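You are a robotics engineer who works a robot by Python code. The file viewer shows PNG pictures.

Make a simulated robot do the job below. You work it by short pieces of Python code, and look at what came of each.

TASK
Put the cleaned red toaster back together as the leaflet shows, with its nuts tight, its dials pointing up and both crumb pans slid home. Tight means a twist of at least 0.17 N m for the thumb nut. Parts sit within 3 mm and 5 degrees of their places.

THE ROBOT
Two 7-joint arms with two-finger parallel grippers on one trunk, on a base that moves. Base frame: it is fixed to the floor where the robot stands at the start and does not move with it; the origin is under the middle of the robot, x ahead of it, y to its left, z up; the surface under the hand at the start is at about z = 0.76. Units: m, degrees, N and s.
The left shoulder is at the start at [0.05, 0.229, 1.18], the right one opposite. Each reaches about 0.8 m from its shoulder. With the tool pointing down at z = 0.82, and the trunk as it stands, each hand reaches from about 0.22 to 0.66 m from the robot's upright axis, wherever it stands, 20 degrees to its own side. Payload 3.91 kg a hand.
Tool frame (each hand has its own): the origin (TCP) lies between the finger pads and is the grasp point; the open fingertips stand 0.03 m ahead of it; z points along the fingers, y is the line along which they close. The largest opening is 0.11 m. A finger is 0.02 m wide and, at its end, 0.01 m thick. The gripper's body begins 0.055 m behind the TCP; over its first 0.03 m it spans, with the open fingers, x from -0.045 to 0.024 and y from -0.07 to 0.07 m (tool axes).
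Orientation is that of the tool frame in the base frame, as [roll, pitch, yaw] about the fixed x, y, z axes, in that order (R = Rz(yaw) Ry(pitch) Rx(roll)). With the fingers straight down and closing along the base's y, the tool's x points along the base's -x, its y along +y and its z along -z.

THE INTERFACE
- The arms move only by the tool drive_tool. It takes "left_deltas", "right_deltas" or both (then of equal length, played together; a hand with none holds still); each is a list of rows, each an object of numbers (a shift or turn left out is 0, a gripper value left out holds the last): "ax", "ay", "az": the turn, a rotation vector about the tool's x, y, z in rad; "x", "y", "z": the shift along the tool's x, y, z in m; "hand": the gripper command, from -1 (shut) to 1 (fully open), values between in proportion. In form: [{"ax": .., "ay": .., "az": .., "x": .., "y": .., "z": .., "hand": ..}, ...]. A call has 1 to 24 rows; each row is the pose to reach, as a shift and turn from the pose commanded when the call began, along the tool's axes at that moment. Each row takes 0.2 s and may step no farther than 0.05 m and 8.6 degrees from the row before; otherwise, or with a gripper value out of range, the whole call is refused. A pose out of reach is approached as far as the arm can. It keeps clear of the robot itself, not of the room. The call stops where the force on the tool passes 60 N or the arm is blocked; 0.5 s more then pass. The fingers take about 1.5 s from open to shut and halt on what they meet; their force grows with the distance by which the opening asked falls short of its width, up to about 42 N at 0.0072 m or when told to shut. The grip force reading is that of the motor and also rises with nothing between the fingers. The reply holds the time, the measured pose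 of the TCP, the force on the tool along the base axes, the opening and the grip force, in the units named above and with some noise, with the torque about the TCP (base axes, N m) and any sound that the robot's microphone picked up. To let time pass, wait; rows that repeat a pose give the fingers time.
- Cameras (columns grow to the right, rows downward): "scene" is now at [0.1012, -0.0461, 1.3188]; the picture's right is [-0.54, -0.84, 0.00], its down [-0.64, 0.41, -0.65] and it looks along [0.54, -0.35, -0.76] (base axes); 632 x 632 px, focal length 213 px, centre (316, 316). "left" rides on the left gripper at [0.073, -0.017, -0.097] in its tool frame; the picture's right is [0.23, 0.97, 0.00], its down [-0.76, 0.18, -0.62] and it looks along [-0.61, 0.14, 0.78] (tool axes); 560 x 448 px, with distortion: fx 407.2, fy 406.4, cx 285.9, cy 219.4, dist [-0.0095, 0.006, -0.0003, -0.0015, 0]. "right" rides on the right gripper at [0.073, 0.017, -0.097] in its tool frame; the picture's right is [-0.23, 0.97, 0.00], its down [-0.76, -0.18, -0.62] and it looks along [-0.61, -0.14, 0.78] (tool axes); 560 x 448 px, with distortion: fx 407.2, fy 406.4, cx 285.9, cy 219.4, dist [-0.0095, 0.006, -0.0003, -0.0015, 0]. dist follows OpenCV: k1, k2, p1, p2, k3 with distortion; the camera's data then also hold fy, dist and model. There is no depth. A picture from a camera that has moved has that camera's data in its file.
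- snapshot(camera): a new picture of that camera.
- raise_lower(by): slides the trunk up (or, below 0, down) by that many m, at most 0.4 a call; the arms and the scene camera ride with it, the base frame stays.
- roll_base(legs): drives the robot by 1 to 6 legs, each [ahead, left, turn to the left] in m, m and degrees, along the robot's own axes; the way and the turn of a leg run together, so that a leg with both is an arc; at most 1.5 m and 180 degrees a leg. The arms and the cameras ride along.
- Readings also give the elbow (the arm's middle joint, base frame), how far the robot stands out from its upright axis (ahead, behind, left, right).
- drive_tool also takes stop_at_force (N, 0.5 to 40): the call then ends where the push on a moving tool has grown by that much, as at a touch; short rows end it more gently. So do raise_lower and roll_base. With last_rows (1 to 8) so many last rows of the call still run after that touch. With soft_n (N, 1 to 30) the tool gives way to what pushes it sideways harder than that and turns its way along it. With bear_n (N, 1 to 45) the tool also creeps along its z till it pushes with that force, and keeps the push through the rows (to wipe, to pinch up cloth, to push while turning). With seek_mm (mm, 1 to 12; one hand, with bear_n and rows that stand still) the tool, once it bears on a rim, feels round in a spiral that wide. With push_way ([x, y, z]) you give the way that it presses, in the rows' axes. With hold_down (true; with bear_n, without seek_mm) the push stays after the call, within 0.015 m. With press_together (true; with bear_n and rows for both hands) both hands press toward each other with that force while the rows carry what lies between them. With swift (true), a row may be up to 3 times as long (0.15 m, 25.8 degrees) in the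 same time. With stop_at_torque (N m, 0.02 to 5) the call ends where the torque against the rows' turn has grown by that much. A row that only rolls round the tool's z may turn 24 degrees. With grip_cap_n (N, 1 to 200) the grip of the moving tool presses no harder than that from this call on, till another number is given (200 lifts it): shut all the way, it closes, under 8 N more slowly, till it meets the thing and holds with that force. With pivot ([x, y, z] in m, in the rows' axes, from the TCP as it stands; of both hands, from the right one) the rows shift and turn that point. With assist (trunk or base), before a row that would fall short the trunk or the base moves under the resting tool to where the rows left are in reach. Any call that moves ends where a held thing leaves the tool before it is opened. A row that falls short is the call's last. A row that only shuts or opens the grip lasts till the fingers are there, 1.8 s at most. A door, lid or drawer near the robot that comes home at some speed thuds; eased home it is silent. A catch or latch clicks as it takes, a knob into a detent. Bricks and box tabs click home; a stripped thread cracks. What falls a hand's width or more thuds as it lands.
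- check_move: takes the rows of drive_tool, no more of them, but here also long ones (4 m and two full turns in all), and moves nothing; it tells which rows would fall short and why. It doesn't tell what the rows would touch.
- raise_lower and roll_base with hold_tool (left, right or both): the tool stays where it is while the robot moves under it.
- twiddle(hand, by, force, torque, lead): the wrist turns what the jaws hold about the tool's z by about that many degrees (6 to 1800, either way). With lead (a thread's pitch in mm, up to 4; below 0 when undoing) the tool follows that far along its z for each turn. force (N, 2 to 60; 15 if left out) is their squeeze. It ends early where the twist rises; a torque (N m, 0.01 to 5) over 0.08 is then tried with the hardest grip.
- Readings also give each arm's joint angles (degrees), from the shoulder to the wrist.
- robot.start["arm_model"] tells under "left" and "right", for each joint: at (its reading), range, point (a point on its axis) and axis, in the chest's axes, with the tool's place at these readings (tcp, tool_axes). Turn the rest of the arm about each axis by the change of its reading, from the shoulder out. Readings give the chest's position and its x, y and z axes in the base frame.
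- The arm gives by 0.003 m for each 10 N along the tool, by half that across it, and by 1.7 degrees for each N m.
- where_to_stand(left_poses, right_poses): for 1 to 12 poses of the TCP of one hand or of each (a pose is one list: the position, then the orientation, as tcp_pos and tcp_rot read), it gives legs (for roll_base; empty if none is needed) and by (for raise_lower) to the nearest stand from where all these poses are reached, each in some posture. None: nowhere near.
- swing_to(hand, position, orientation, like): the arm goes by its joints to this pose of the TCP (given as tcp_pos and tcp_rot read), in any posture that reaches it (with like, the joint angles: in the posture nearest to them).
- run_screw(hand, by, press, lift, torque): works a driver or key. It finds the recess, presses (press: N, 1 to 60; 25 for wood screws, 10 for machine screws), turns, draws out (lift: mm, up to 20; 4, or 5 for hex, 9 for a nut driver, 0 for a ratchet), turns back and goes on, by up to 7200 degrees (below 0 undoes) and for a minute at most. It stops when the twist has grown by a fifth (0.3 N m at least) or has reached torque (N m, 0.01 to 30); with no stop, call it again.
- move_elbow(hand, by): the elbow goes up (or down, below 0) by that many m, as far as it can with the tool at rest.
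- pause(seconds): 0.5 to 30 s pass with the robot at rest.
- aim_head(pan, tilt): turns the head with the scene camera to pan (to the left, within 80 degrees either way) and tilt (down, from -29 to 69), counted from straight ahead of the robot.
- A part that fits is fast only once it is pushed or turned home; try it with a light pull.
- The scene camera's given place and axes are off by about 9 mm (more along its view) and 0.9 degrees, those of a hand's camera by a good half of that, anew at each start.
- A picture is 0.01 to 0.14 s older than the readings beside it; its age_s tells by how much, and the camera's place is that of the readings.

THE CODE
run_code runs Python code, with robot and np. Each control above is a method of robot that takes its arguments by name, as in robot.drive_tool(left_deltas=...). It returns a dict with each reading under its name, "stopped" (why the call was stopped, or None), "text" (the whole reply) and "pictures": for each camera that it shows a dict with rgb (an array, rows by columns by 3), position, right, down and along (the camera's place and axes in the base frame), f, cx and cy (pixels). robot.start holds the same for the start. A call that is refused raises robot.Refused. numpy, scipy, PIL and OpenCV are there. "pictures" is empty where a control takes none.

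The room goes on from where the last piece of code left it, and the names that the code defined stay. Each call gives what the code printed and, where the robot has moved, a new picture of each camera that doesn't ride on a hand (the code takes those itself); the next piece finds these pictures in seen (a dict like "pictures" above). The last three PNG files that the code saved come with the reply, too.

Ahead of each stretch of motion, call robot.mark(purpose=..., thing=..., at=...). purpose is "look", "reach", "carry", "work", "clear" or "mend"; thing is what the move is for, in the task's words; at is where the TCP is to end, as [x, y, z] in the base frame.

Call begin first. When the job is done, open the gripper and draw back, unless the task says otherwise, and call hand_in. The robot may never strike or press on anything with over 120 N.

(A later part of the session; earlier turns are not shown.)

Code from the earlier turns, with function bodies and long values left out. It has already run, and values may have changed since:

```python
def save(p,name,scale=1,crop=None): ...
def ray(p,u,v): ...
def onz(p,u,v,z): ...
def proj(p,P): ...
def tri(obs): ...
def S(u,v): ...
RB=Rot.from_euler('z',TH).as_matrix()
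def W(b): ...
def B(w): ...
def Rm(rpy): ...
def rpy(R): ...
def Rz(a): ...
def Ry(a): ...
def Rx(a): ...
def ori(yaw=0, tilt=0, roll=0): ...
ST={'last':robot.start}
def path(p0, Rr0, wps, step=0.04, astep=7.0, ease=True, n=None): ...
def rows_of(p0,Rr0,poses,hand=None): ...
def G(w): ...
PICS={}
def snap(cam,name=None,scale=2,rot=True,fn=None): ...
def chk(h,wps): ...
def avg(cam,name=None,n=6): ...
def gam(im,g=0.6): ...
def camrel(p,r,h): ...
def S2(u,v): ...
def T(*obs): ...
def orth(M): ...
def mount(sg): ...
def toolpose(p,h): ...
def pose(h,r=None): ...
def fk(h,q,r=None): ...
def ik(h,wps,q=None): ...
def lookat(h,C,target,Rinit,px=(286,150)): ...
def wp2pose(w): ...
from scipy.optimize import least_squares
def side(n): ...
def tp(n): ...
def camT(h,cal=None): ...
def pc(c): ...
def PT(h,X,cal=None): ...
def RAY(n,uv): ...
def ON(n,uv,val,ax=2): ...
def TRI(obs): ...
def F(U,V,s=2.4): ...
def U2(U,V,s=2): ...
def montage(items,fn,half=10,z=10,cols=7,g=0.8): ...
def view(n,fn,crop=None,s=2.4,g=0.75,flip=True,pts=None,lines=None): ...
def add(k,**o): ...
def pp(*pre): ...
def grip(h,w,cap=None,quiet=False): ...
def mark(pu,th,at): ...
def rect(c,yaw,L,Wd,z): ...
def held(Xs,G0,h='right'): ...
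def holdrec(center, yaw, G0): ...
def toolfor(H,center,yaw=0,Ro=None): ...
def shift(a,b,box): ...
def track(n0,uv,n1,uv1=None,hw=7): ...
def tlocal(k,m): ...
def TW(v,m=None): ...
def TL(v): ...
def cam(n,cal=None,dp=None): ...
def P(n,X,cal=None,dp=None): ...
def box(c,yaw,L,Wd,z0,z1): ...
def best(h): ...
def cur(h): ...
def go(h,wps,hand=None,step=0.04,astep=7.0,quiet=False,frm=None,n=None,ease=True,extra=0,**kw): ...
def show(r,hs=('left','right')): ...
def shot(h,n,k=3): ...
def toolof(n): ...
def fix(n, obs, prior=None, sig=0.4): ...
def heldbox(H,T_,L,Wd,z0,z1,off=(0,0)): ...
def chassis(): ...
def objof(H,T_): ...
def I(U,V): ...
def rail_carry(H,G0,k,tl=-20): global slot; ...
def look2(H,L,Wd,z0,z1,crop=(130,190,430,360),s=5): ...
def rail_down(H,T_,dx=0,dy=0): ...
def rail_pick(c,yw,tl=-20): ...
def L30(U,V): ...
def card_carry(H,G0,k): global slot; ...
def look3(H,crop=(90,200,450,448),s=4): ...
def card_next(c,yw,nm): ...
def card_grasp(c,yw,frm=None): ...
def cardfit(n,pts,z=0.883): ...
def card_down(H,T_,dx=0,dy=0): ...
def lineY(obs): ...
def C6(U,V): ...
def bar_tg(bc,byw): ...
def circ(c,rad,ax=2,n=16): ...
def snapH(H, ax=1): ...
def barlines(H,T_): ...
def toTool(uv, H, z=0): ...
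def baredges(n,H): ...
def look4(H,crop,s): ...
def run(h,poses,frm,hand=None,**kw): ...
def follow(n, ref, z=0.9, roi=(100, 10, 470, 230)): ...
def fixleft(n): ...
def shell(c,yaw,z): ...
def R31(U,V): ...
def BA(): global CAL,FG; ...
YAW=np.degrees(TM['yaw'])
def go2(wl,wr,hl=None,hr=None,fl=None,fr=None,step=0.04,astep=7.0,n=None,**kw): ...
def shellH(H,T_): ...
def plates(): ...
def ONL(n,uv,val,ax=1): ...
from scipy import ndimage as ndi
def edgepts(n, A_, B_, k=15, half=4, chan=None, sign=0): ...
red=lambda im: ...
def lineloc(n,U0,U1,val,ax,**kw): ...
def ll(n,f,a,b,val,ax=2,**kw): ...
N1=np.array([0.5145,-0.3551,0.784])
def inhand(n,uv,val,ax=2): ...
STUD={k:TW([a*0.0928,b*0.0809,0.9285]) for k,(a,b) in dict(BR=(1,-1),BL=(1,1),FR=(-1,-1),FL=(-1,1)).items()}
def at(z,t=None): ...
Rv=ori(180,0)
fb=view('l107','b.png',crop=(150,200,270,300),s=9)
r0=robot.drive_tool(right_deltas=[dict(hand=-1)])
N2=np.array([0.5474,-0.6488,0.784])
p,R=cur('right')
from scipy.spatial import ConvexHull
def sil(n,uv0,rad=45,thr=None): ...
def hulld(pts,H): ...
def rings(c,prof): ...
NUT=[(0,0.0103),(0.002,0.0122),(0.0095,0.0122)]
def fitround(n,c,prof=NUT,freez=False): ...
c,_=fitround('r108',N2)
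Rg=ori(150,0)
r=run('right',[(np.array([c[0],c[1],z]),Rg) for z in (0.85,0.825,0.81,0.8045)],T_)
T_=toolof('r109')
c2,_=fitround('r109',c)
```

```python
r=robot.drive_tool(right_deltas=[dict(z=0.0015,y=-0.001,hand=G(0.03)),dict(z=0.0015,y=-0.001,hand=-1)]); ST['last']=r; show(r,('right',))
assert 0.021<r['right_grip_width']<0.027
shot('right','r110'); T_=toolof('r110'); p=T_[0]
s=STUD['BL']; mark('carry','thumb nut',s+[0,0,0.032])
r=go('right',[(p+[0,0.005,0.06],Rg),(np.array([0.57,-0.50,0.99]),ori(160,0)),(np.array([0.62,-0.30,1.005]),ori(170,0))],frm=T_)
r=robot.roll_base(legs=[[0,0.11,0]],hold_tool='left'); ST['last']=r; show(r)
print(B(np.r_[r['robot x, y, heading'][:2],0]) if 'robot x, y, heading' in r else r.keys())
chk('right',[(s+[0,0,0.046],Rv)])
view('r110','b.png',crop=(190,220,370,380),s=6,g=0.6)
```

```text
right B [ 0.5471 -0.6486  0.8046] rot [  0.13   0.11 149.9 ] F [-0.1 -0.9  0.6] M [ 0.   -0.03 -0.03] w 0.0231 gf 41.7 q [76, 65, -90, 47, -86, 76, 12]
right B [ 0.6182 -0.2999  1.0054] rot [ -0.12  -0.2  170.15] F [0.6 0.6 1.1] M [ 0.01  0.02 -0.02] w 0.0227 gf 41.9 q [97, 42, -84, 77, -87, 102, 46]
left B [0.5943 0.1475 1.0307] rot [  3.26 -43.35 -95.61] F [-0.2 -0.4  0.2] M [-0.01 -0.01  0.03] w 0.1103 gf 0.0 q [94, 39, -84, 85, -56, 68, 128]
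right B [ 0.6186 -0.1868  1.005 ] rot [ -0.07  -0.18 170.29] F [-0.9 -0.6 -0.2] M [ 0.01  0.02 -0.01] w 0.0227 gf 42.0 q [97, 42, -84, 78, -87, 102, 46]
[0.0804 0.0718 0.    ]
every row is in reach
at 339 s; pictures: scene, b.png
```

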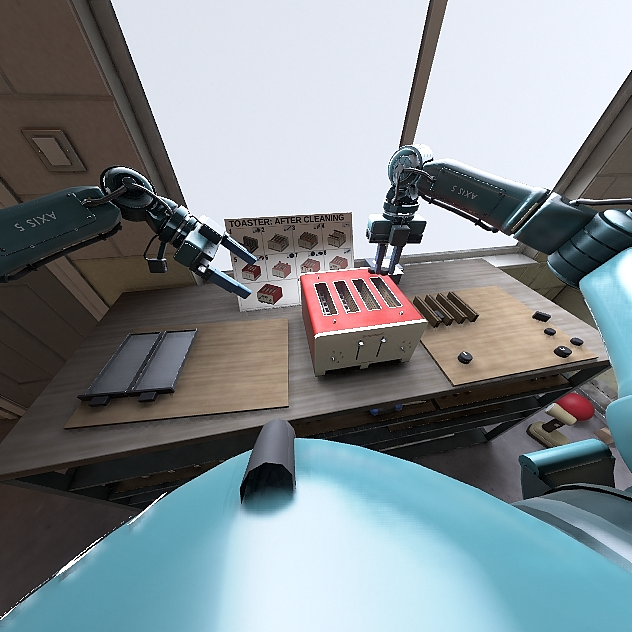

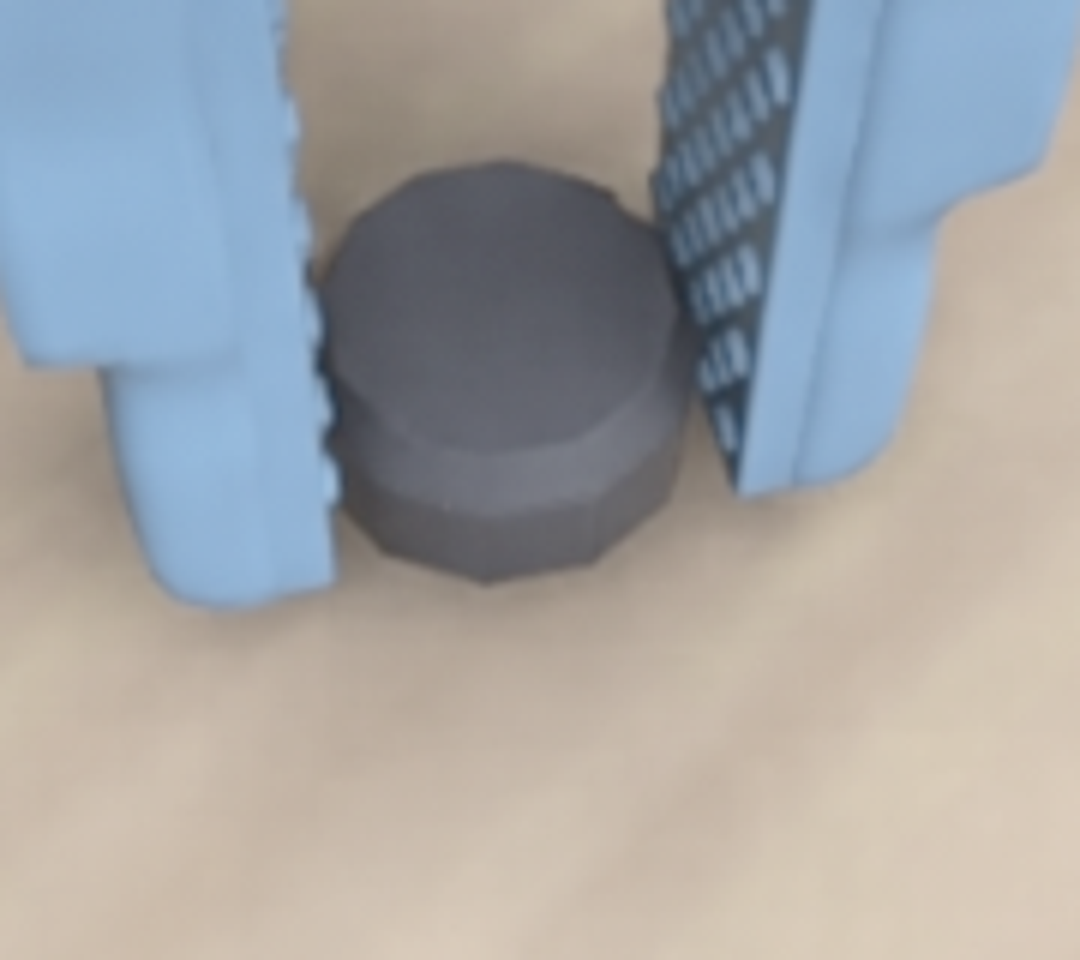

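```python
r=go('right',[(s+[-0.015,-0.03,0.065],Rv),(s+[0,0,0.05],Rv)])
shot('right','r111');shot('left','l111'); T_=toolof('r111'); print(TL(T_[0]))
def topov(): return shell(TW([0.0005,0.0005,0])[:2],YAW,0.921)[1:]+[[TW([a*0.12,-0.12,0.922]),TW([a*0.12,0.12,0.922])] for a in(1,-1)]
view('r111','a.png',pts=list(STUD.values()),lines=topov())
fb=view('r111','c.png',crop=(230,230,330,340),s=10,g=0.7)
view('l111','b.png',crop=(90,230,210,340),s=9,pts=list(STUD.values()))
```

```text
right B [ 0.7033 -0.038   0.9774] rot [  -0.02    0.11 -179.93] F [ 0.8 -0.  -0.1] M [ 0.02  0.01 -0.01] w 0.0227 gf 41.9 q [95, 7, -86, 38, -90, 97, 31]
[0.0938 0.0802 0.9774]
at 340 s; pictures: scene, a.png, c.png, b.png
```

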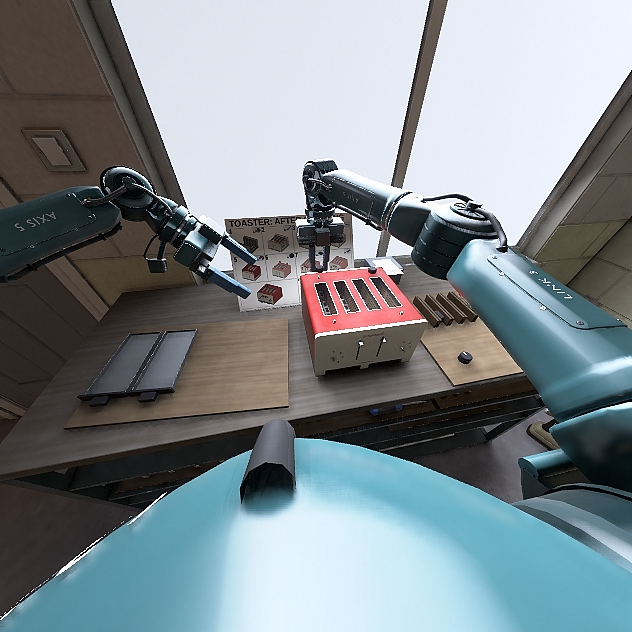

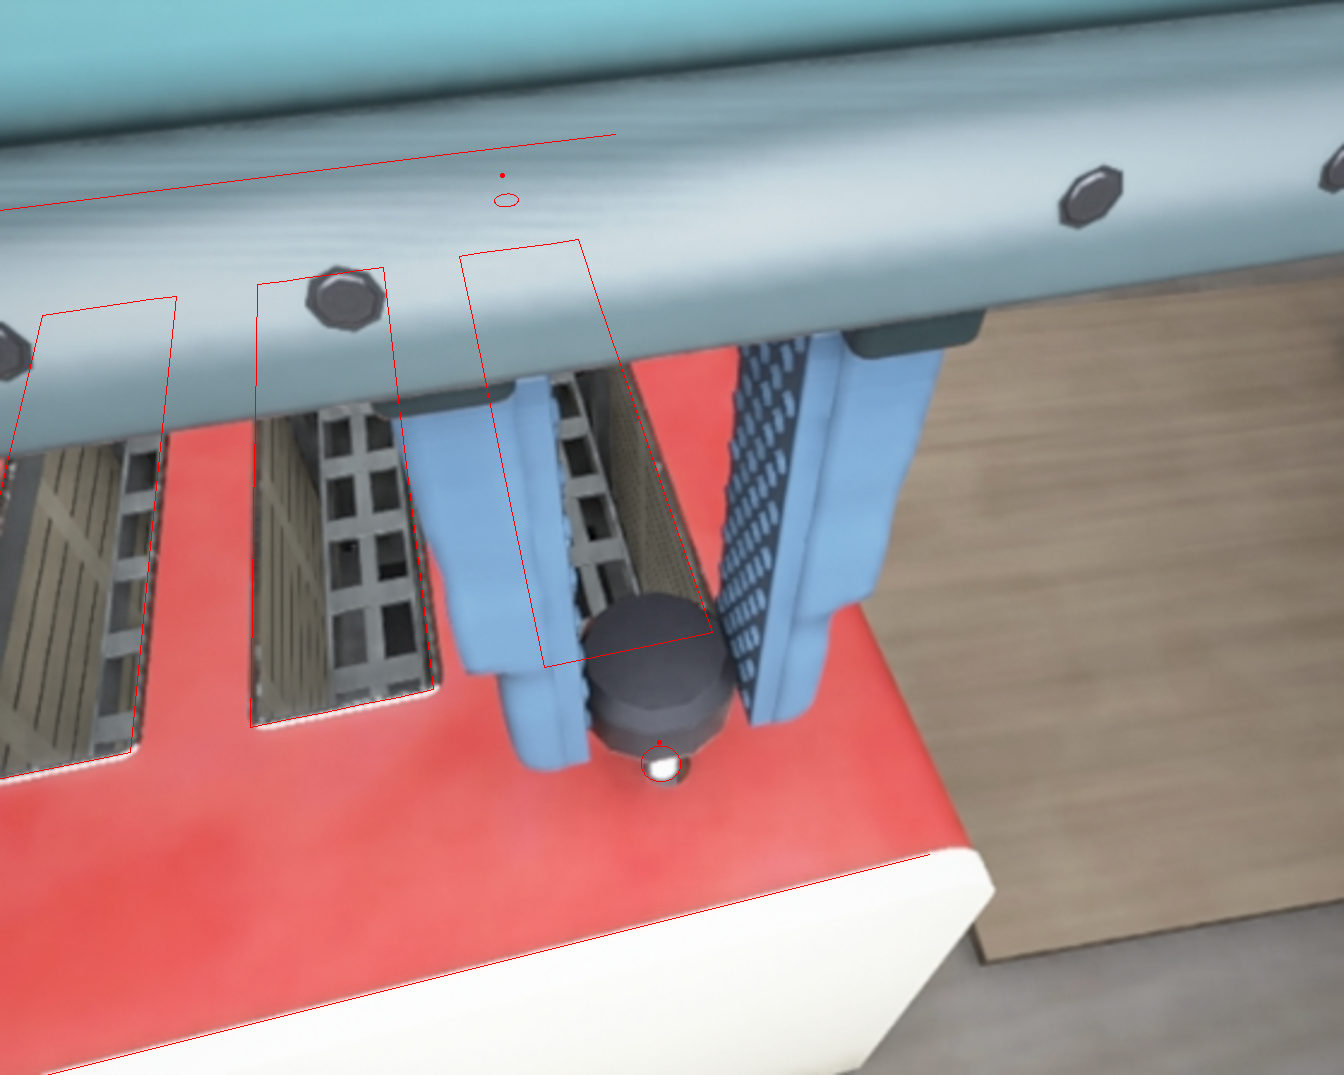

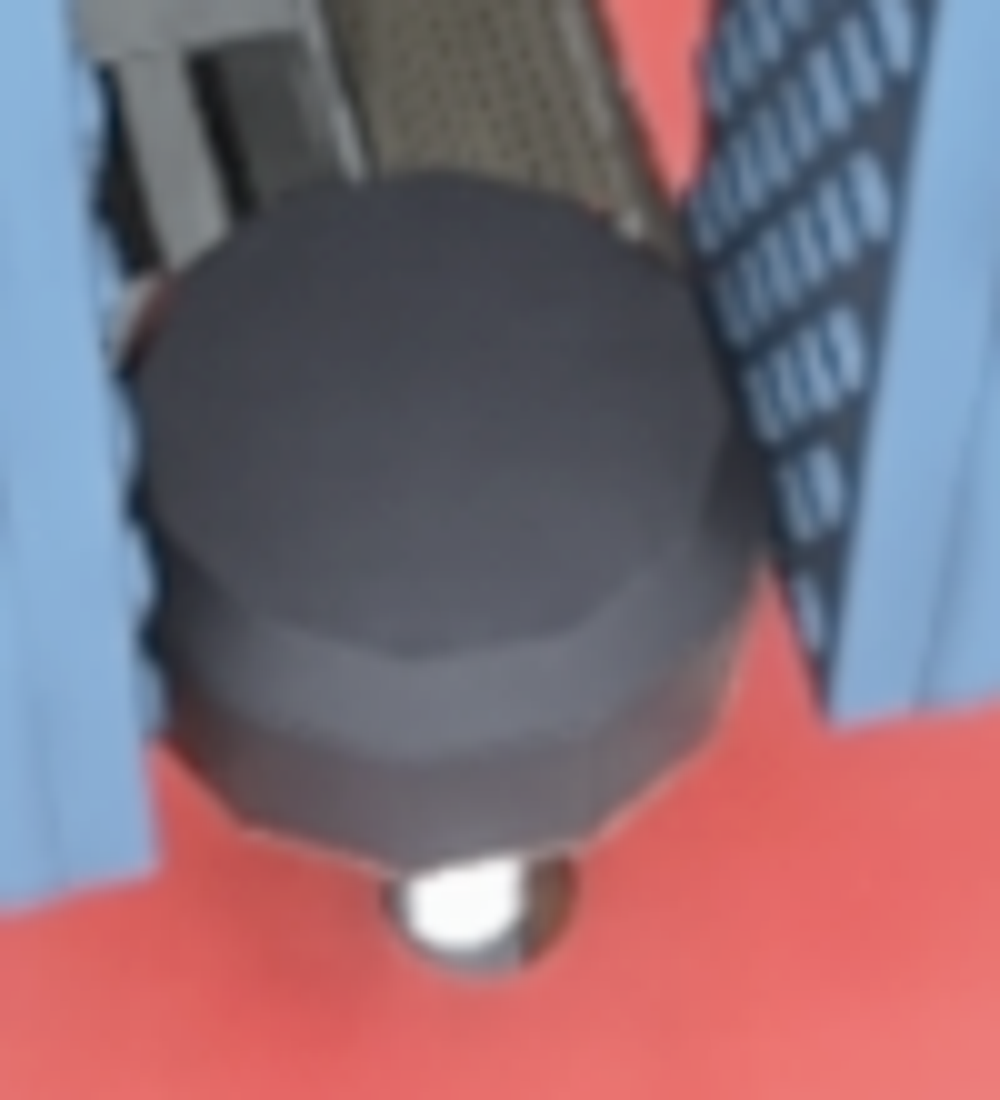

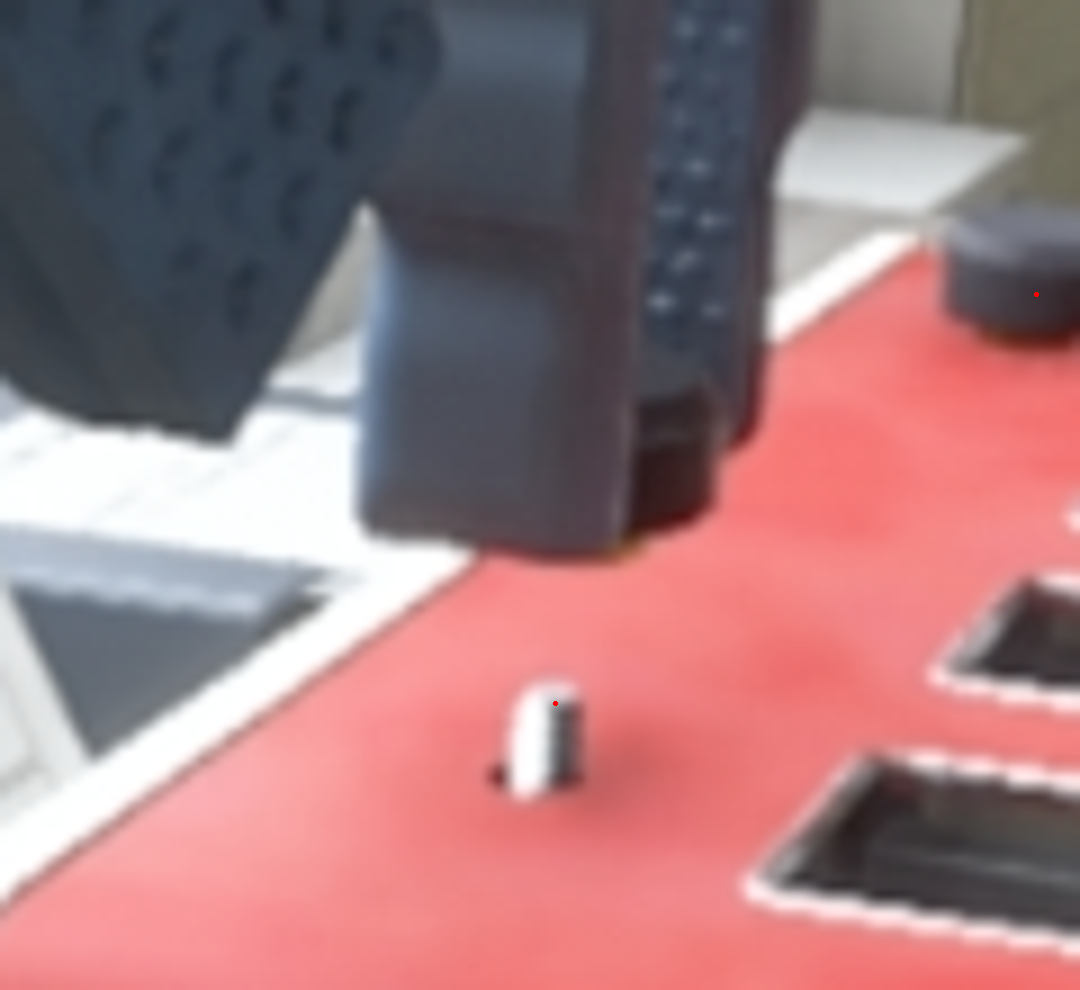

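```python
tgt=TW([0.0938,0.0812,0])
r=run('right',[(at(z),Rv) for z in (0.971,0.967,0.964,0.961,0.958,0.955,0.952)],T_,stop_at_force=4)
shot('right','r112');shot('left','l112'); T_=toolof('r112'); print(TL(T_[0]))
view('r112','a.png',lines=topov())
view('l112','b.png',crop=(90,230,210,340),s=9)
```

```text
STOPPED: stopped in row 6 (right hand): the force on the tool changed by as much as was asked; the commanded pose now lies on the row's line, as far along as the tool got
right B [ 0.7035 -0.0376  0.9609] rot [  -0.03    0.08 -179.86] F [-0.1  1.   0.1] M [ 0.03 -0.02 -0.01] w 0.0227 gf 41.6 q [94, 7, -86, 38, -91, 95, 31]
  > stopped in row 6 (right hand): the force on the tool changed by as much as was asked; the commanded pose now lies on the row's line, as far along as the tool got
[0.0939 0.0806 0.9609]
at 342 s; pictures: scene, a.png, b.png
```

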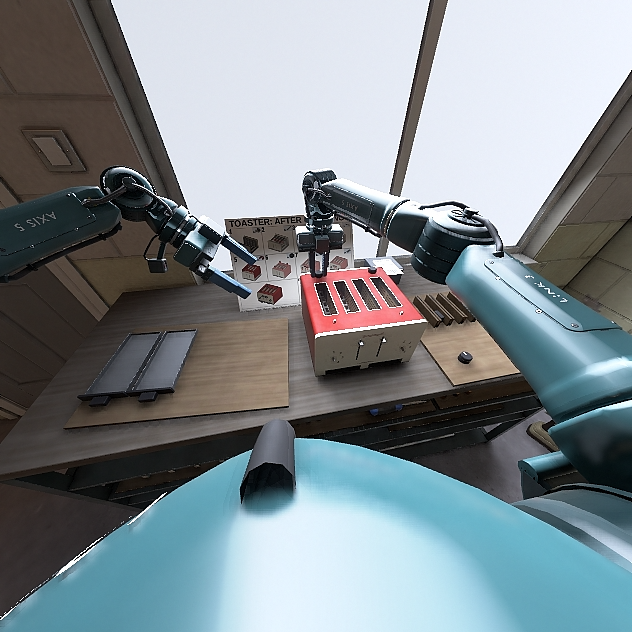

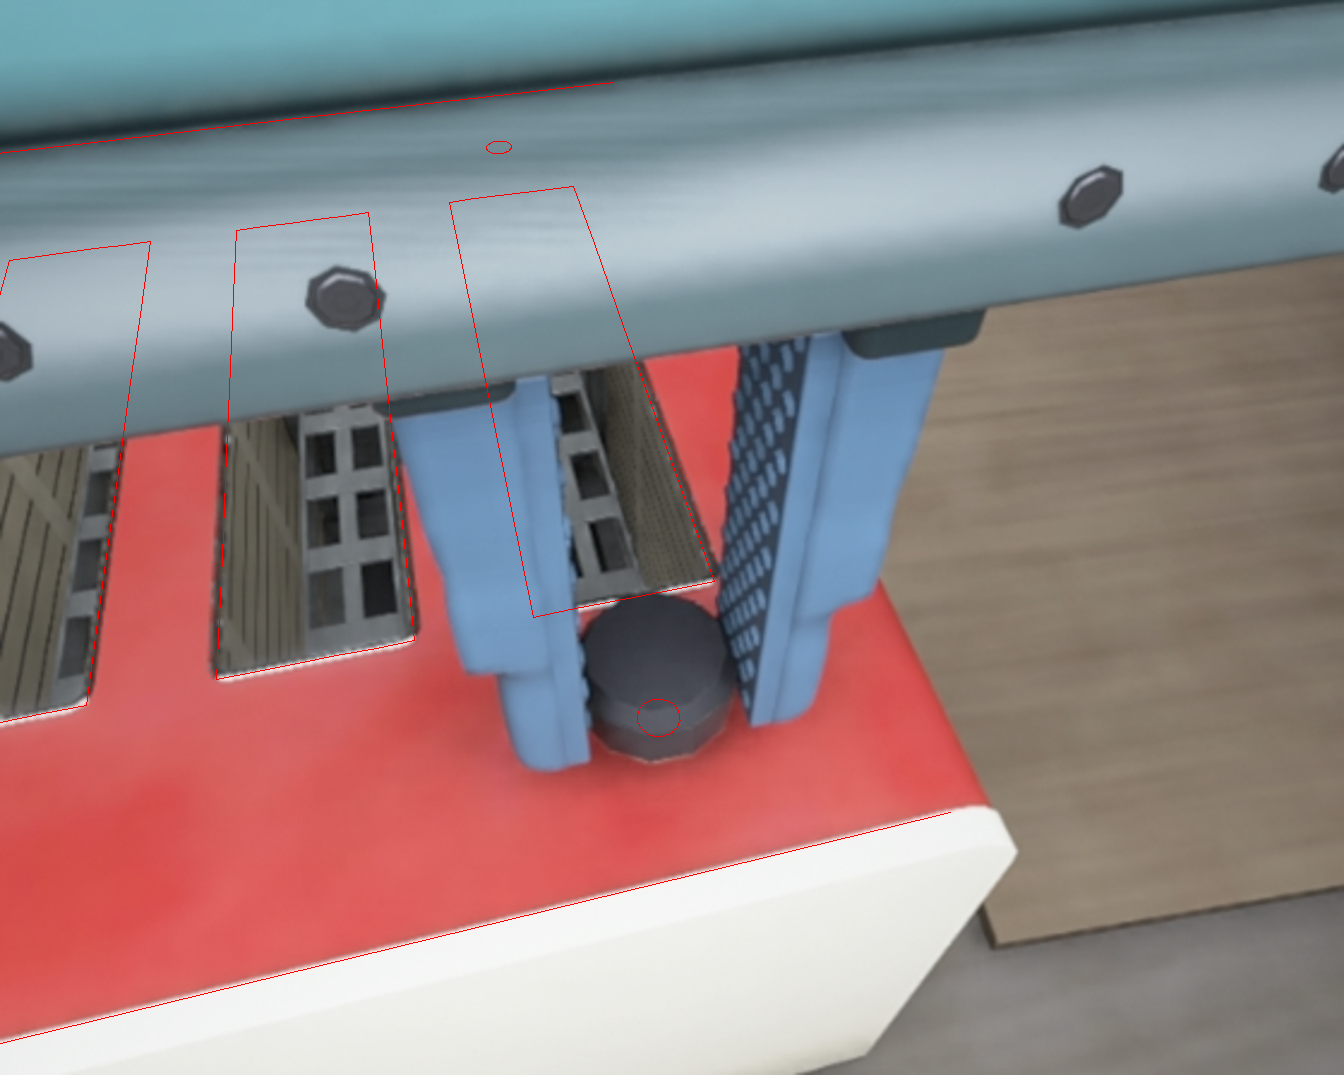

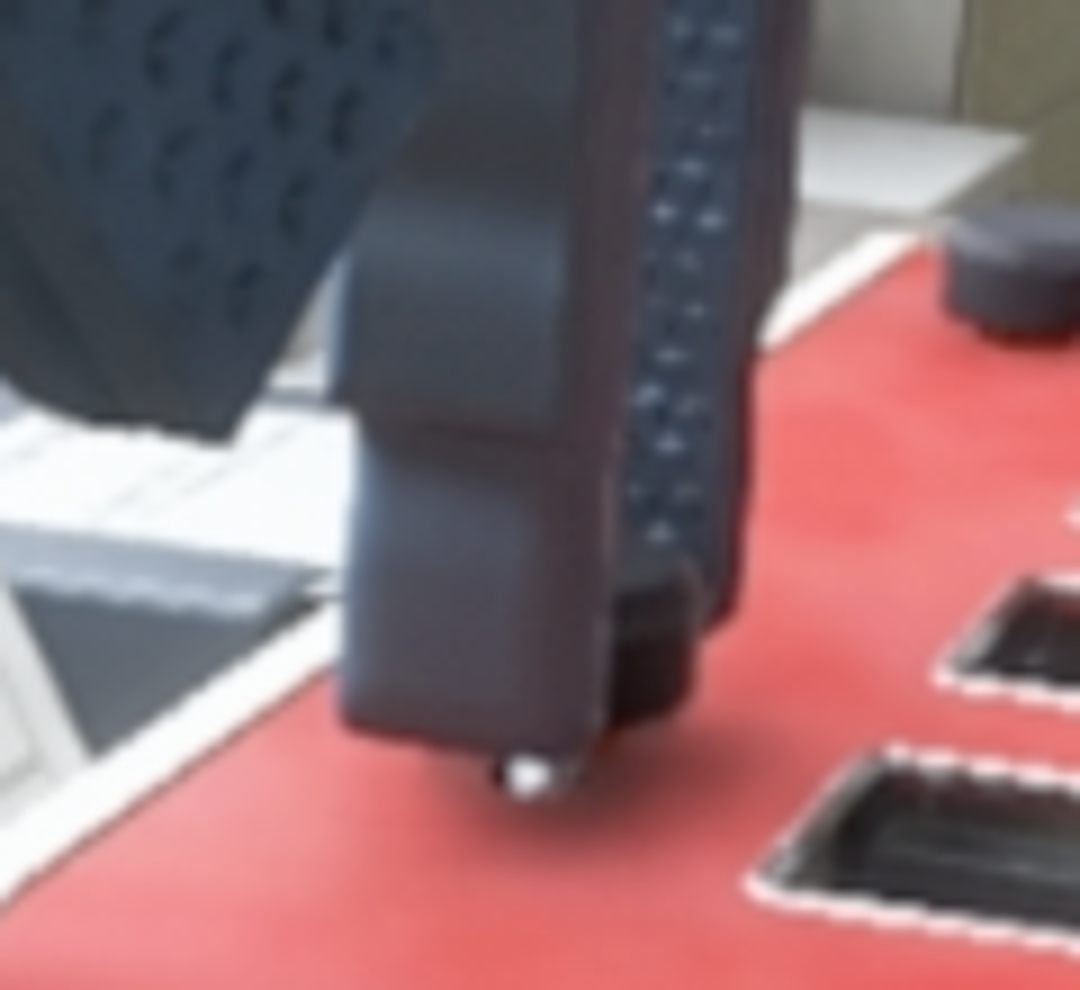

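```python
mark('work','thumb nut',at(0.956))
r=robot.twiddle(hand='right',by=1800,force=15,torque=0.26,lead=1.0); ST['last']=r; show(r,('right',))
shot('right','r113');shot('left','l113'); T_=toolof('r113'); print(TL(T_[0]))
view('r113','a.png')
view('l113','b.png',crop=(90,230,210,340),s=9)
```

```text
right B [ 0.7037 -0.0372  0.9581] rot [ 0.   -0.37 59.15] F [ 0.4  0.4 -0.3] M [-0.03  0.01  0.  ] w 0.0367 gf 0.0 q [94, 8, -88, 39, -89, 94, 153]
  > fingers rolled: 1200.0
  > strokes: 8
[0.0942 0.081  0.9581]
at 410 s; pictures: scene, a.png, b.png
```

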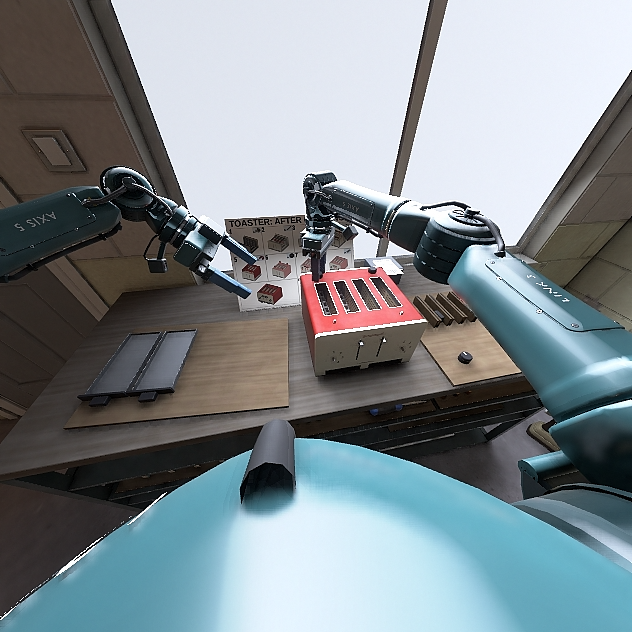

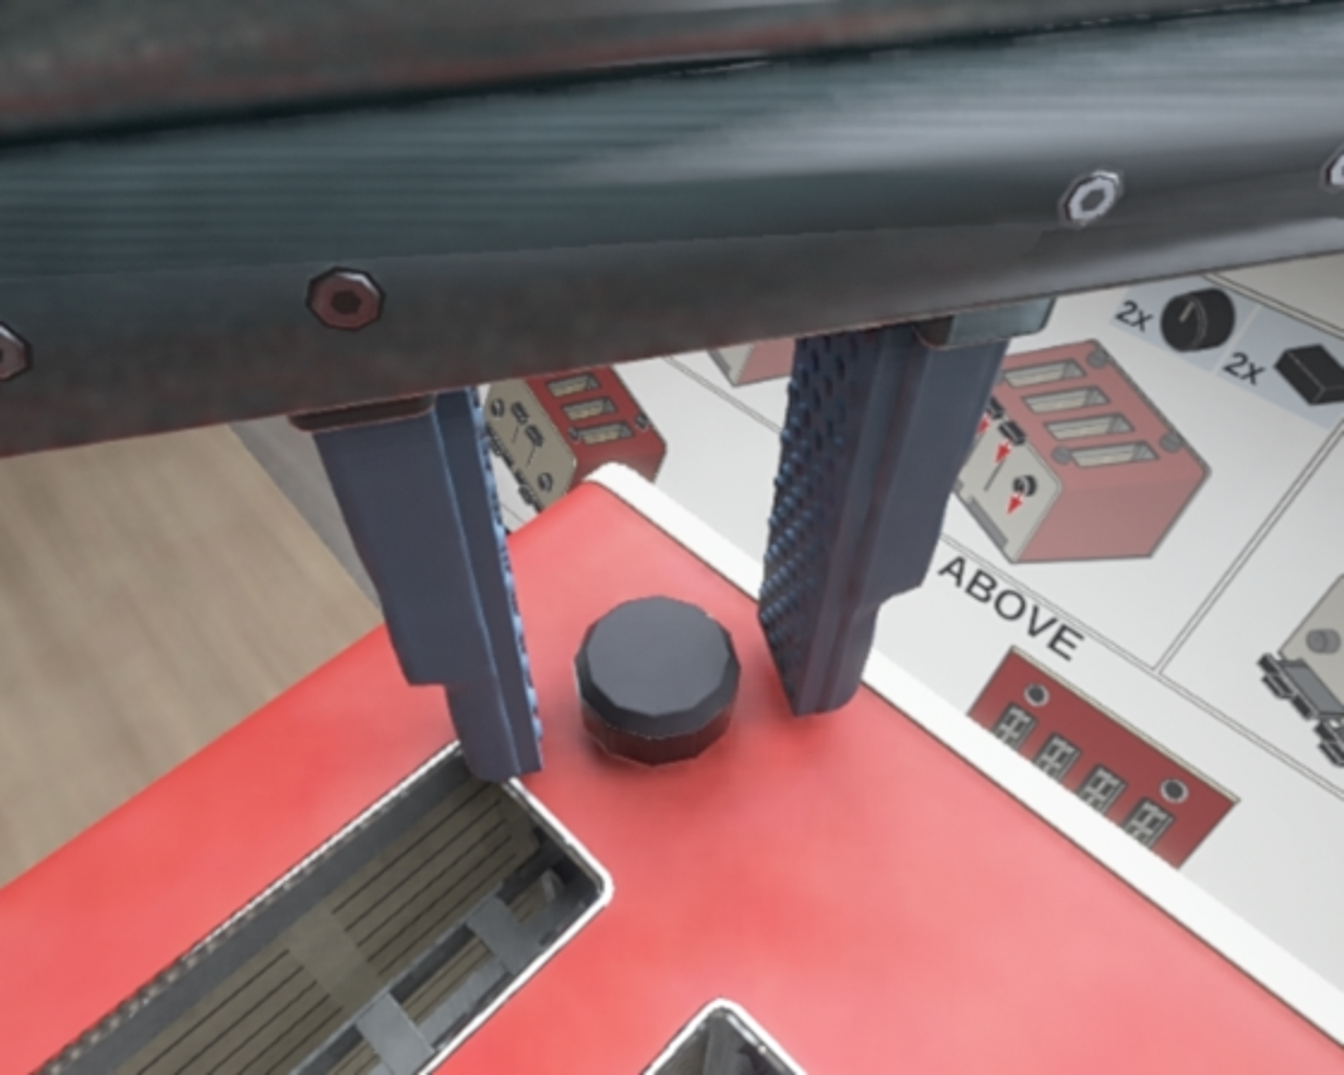

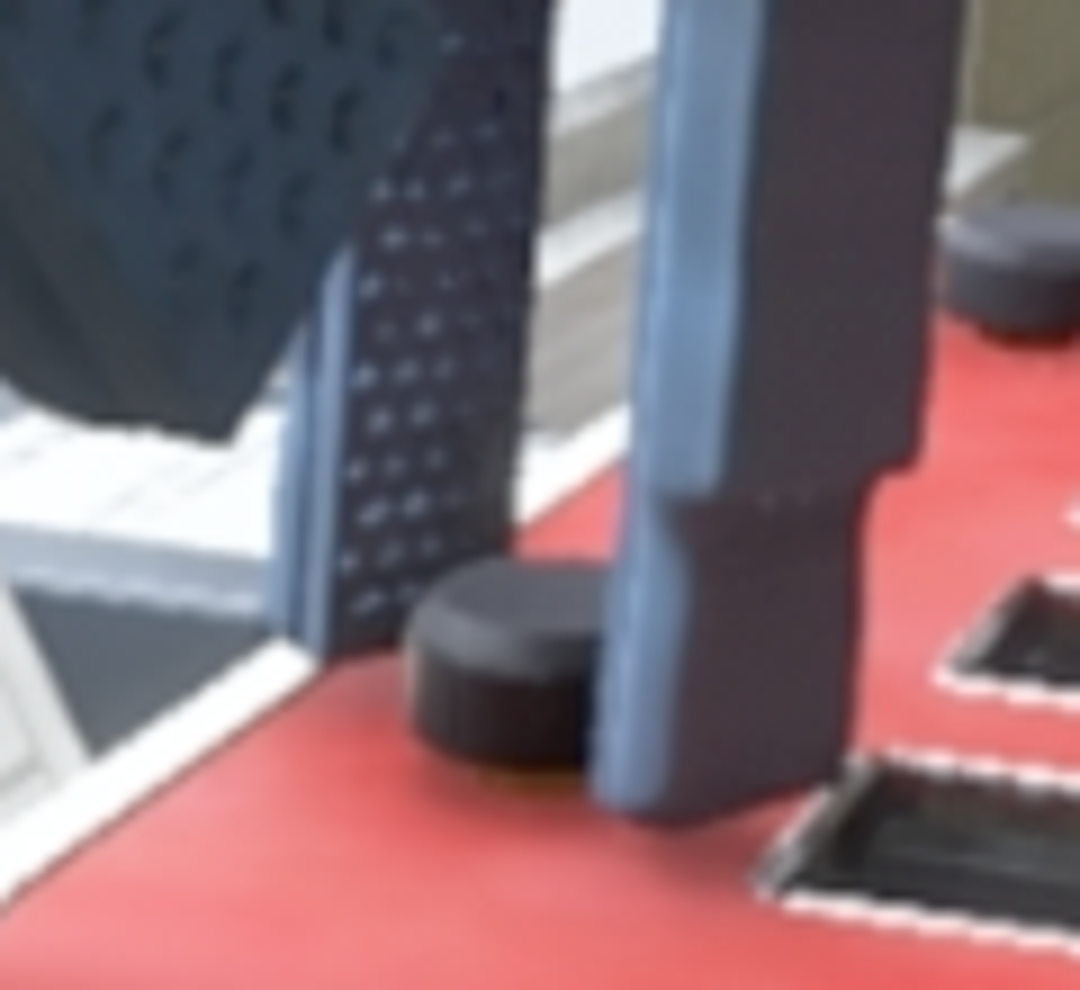

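```python
r=robot.twiddle(hand='right',by=720,force=15,torque=0.26,lead=1.0); ST['last']=r; show(r,('right',))
shot('right','r114');shot('left','l114'); T_=toolof('r114'); print(TL(T_[0]))
view('r114','a.png')
view('l114','b.png',crop=(90,230,210,340),s=9)
```

```text
STOPPED: the twist at the wrist rose to the torque asked for
right B [ 0.7026 -0.0376  0.9572] rot [ -0.33   0.07 142.8 ] F [-0.7  0.8  0. ] M [-0.02  0.01  0.01] w 0.0368 gf 0.1 q [94, 8, -88, 40, -90, 94, 69]
  > fingers rolled: 271.0
  > strokes: 4
  > stopped: the twist at the wrist rose to the torque asked for
[0.0931 0.0806 0.9572]
at 444 s; pictures: scene, a.png, b.png
```

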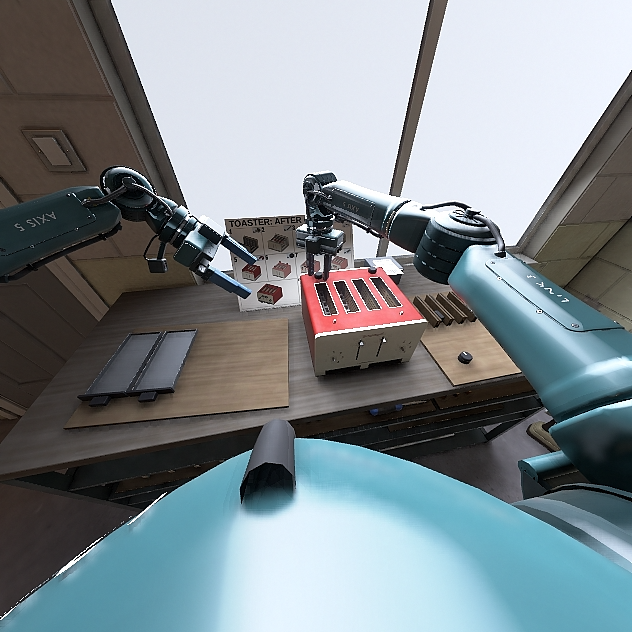

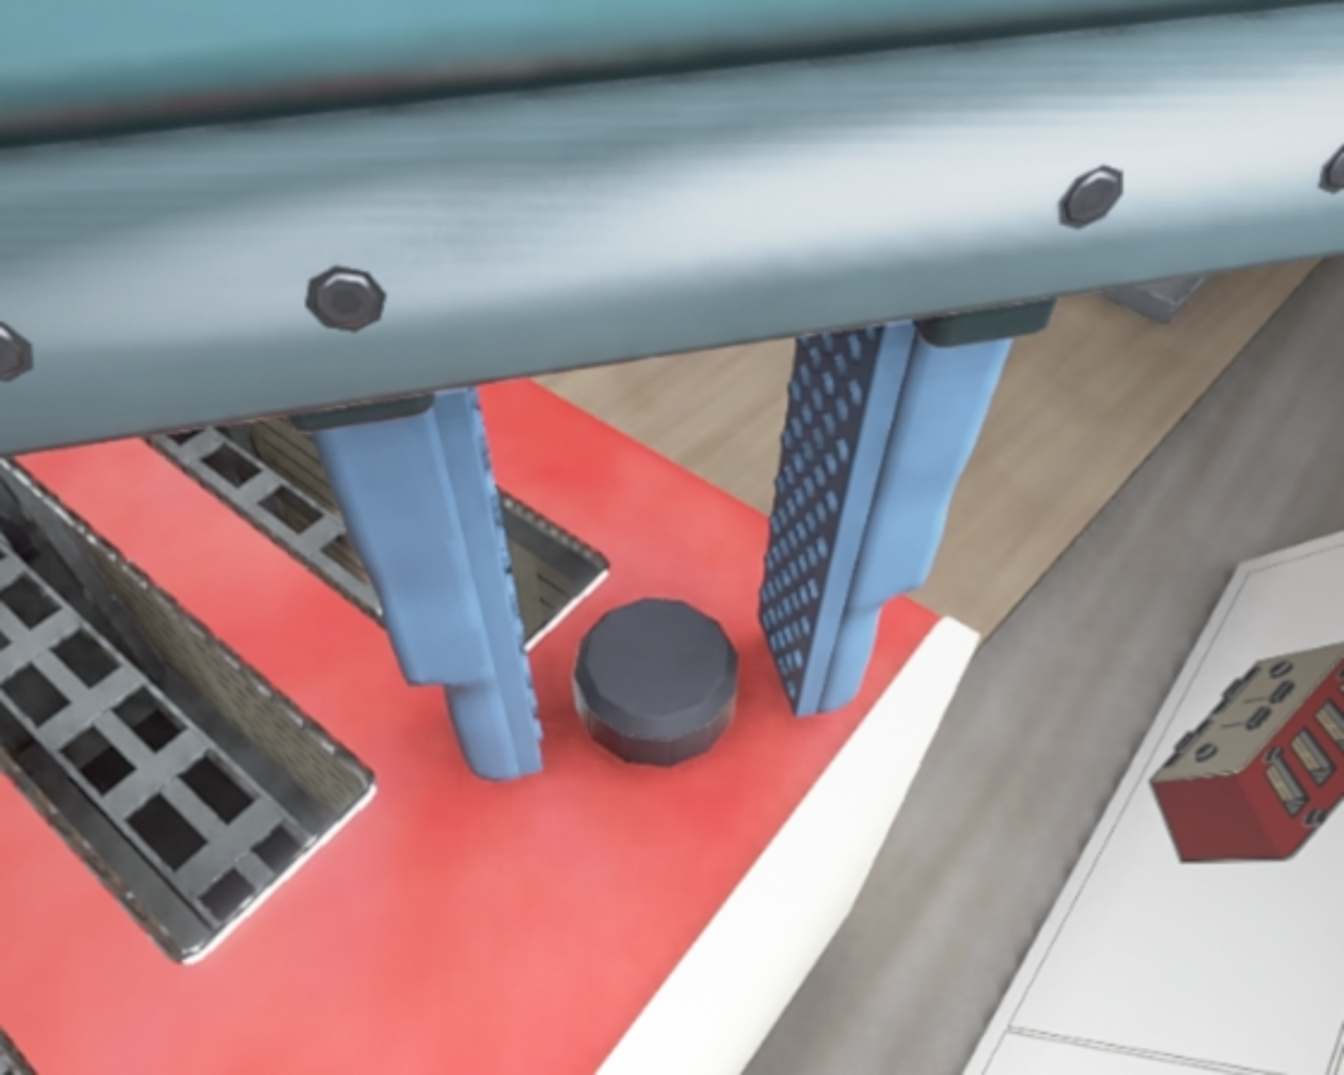

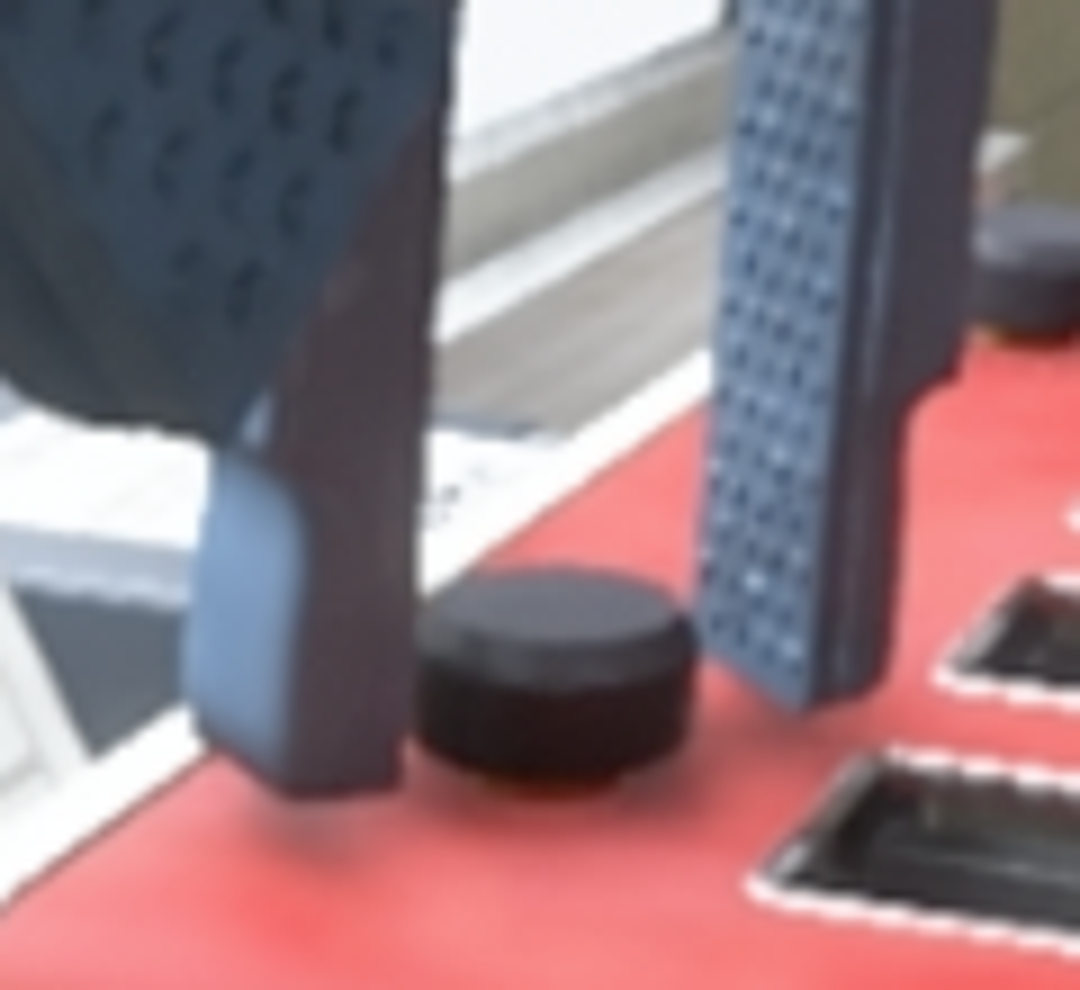

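```python
N3=np.array([0.5093,-0.7298,0.784])
p,R=cur('right')
mark('reach','thumb nut',N3+[0,0,0.02])
r=go('right',[(p+[0,0,0.03],R),(p+[-0.03,-0.04,0.05],R),(np.array([0.59,-0.28,1.0]),ori(150,0))],hand=G(0.04))
r=robot.roll_base(legs=[[0,-0.22,0]],hold_tool='left'); ST['last']=r; show(r); print(B(np.r_[r['robot x, y, heading'][:2],0]),r['robot x, y, heading'])
r=go('right',[(N3+[0.015,0.05,0.14],ori(150,0)),(N3+[0,0,0.085],ori(150,0))])
shot('right','r115')
c,_=fitround('r115',N3); print(c,_)
view('r115','a.png',lines=[circ(c-[0,0,dz],r_) for dz,r_ in NUT])
```

```text
right B [ 0.5884 -0.281   0.9977] rot [ -0.22   0.11 149.82] F [-0.   0.3  0.7] M [ 0.01 -0.04 -0.01] w 0.0397 gf 0.1 q [97, 56, -84, 83, -88, 102, 58]
left B [0.5942 0.1479 1.031 ] rot [  3.26 -43.35 -95.62] F [0.5 0.2 0.2] M [ 0.02 -0.    0.02] w 0.1103 gf 0.0 q [92, 58, -80, 73, -50, 89, 104]
right B [ 0.59   -0.5009  0.9977] rot [ -0.17   0.02 149.84] F [-0.1 -0.4  0.6] M [ 0.01  0.04 -0.03] w 0.0397 gf 0.1 q [97, 56, -84, 83, -88, 102, 58]
[ 0.0748 -0.1457  0.    ] [0.0139, -0.1632, -22.1]
right B [ 0.5088 -0.7283  0.8689] rot [ -0.17   0.03 149.86] F [-0.6  0.3  0. ] M [-0.04 -0.03  0.02] w 0.0397 gf 0.0 q [81, 78, -87, 71, -90, 84, 24]
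[ 0.5089 -0.7299  0.784 ] 0.26
at 453 s; pictures: scene, a.png
```

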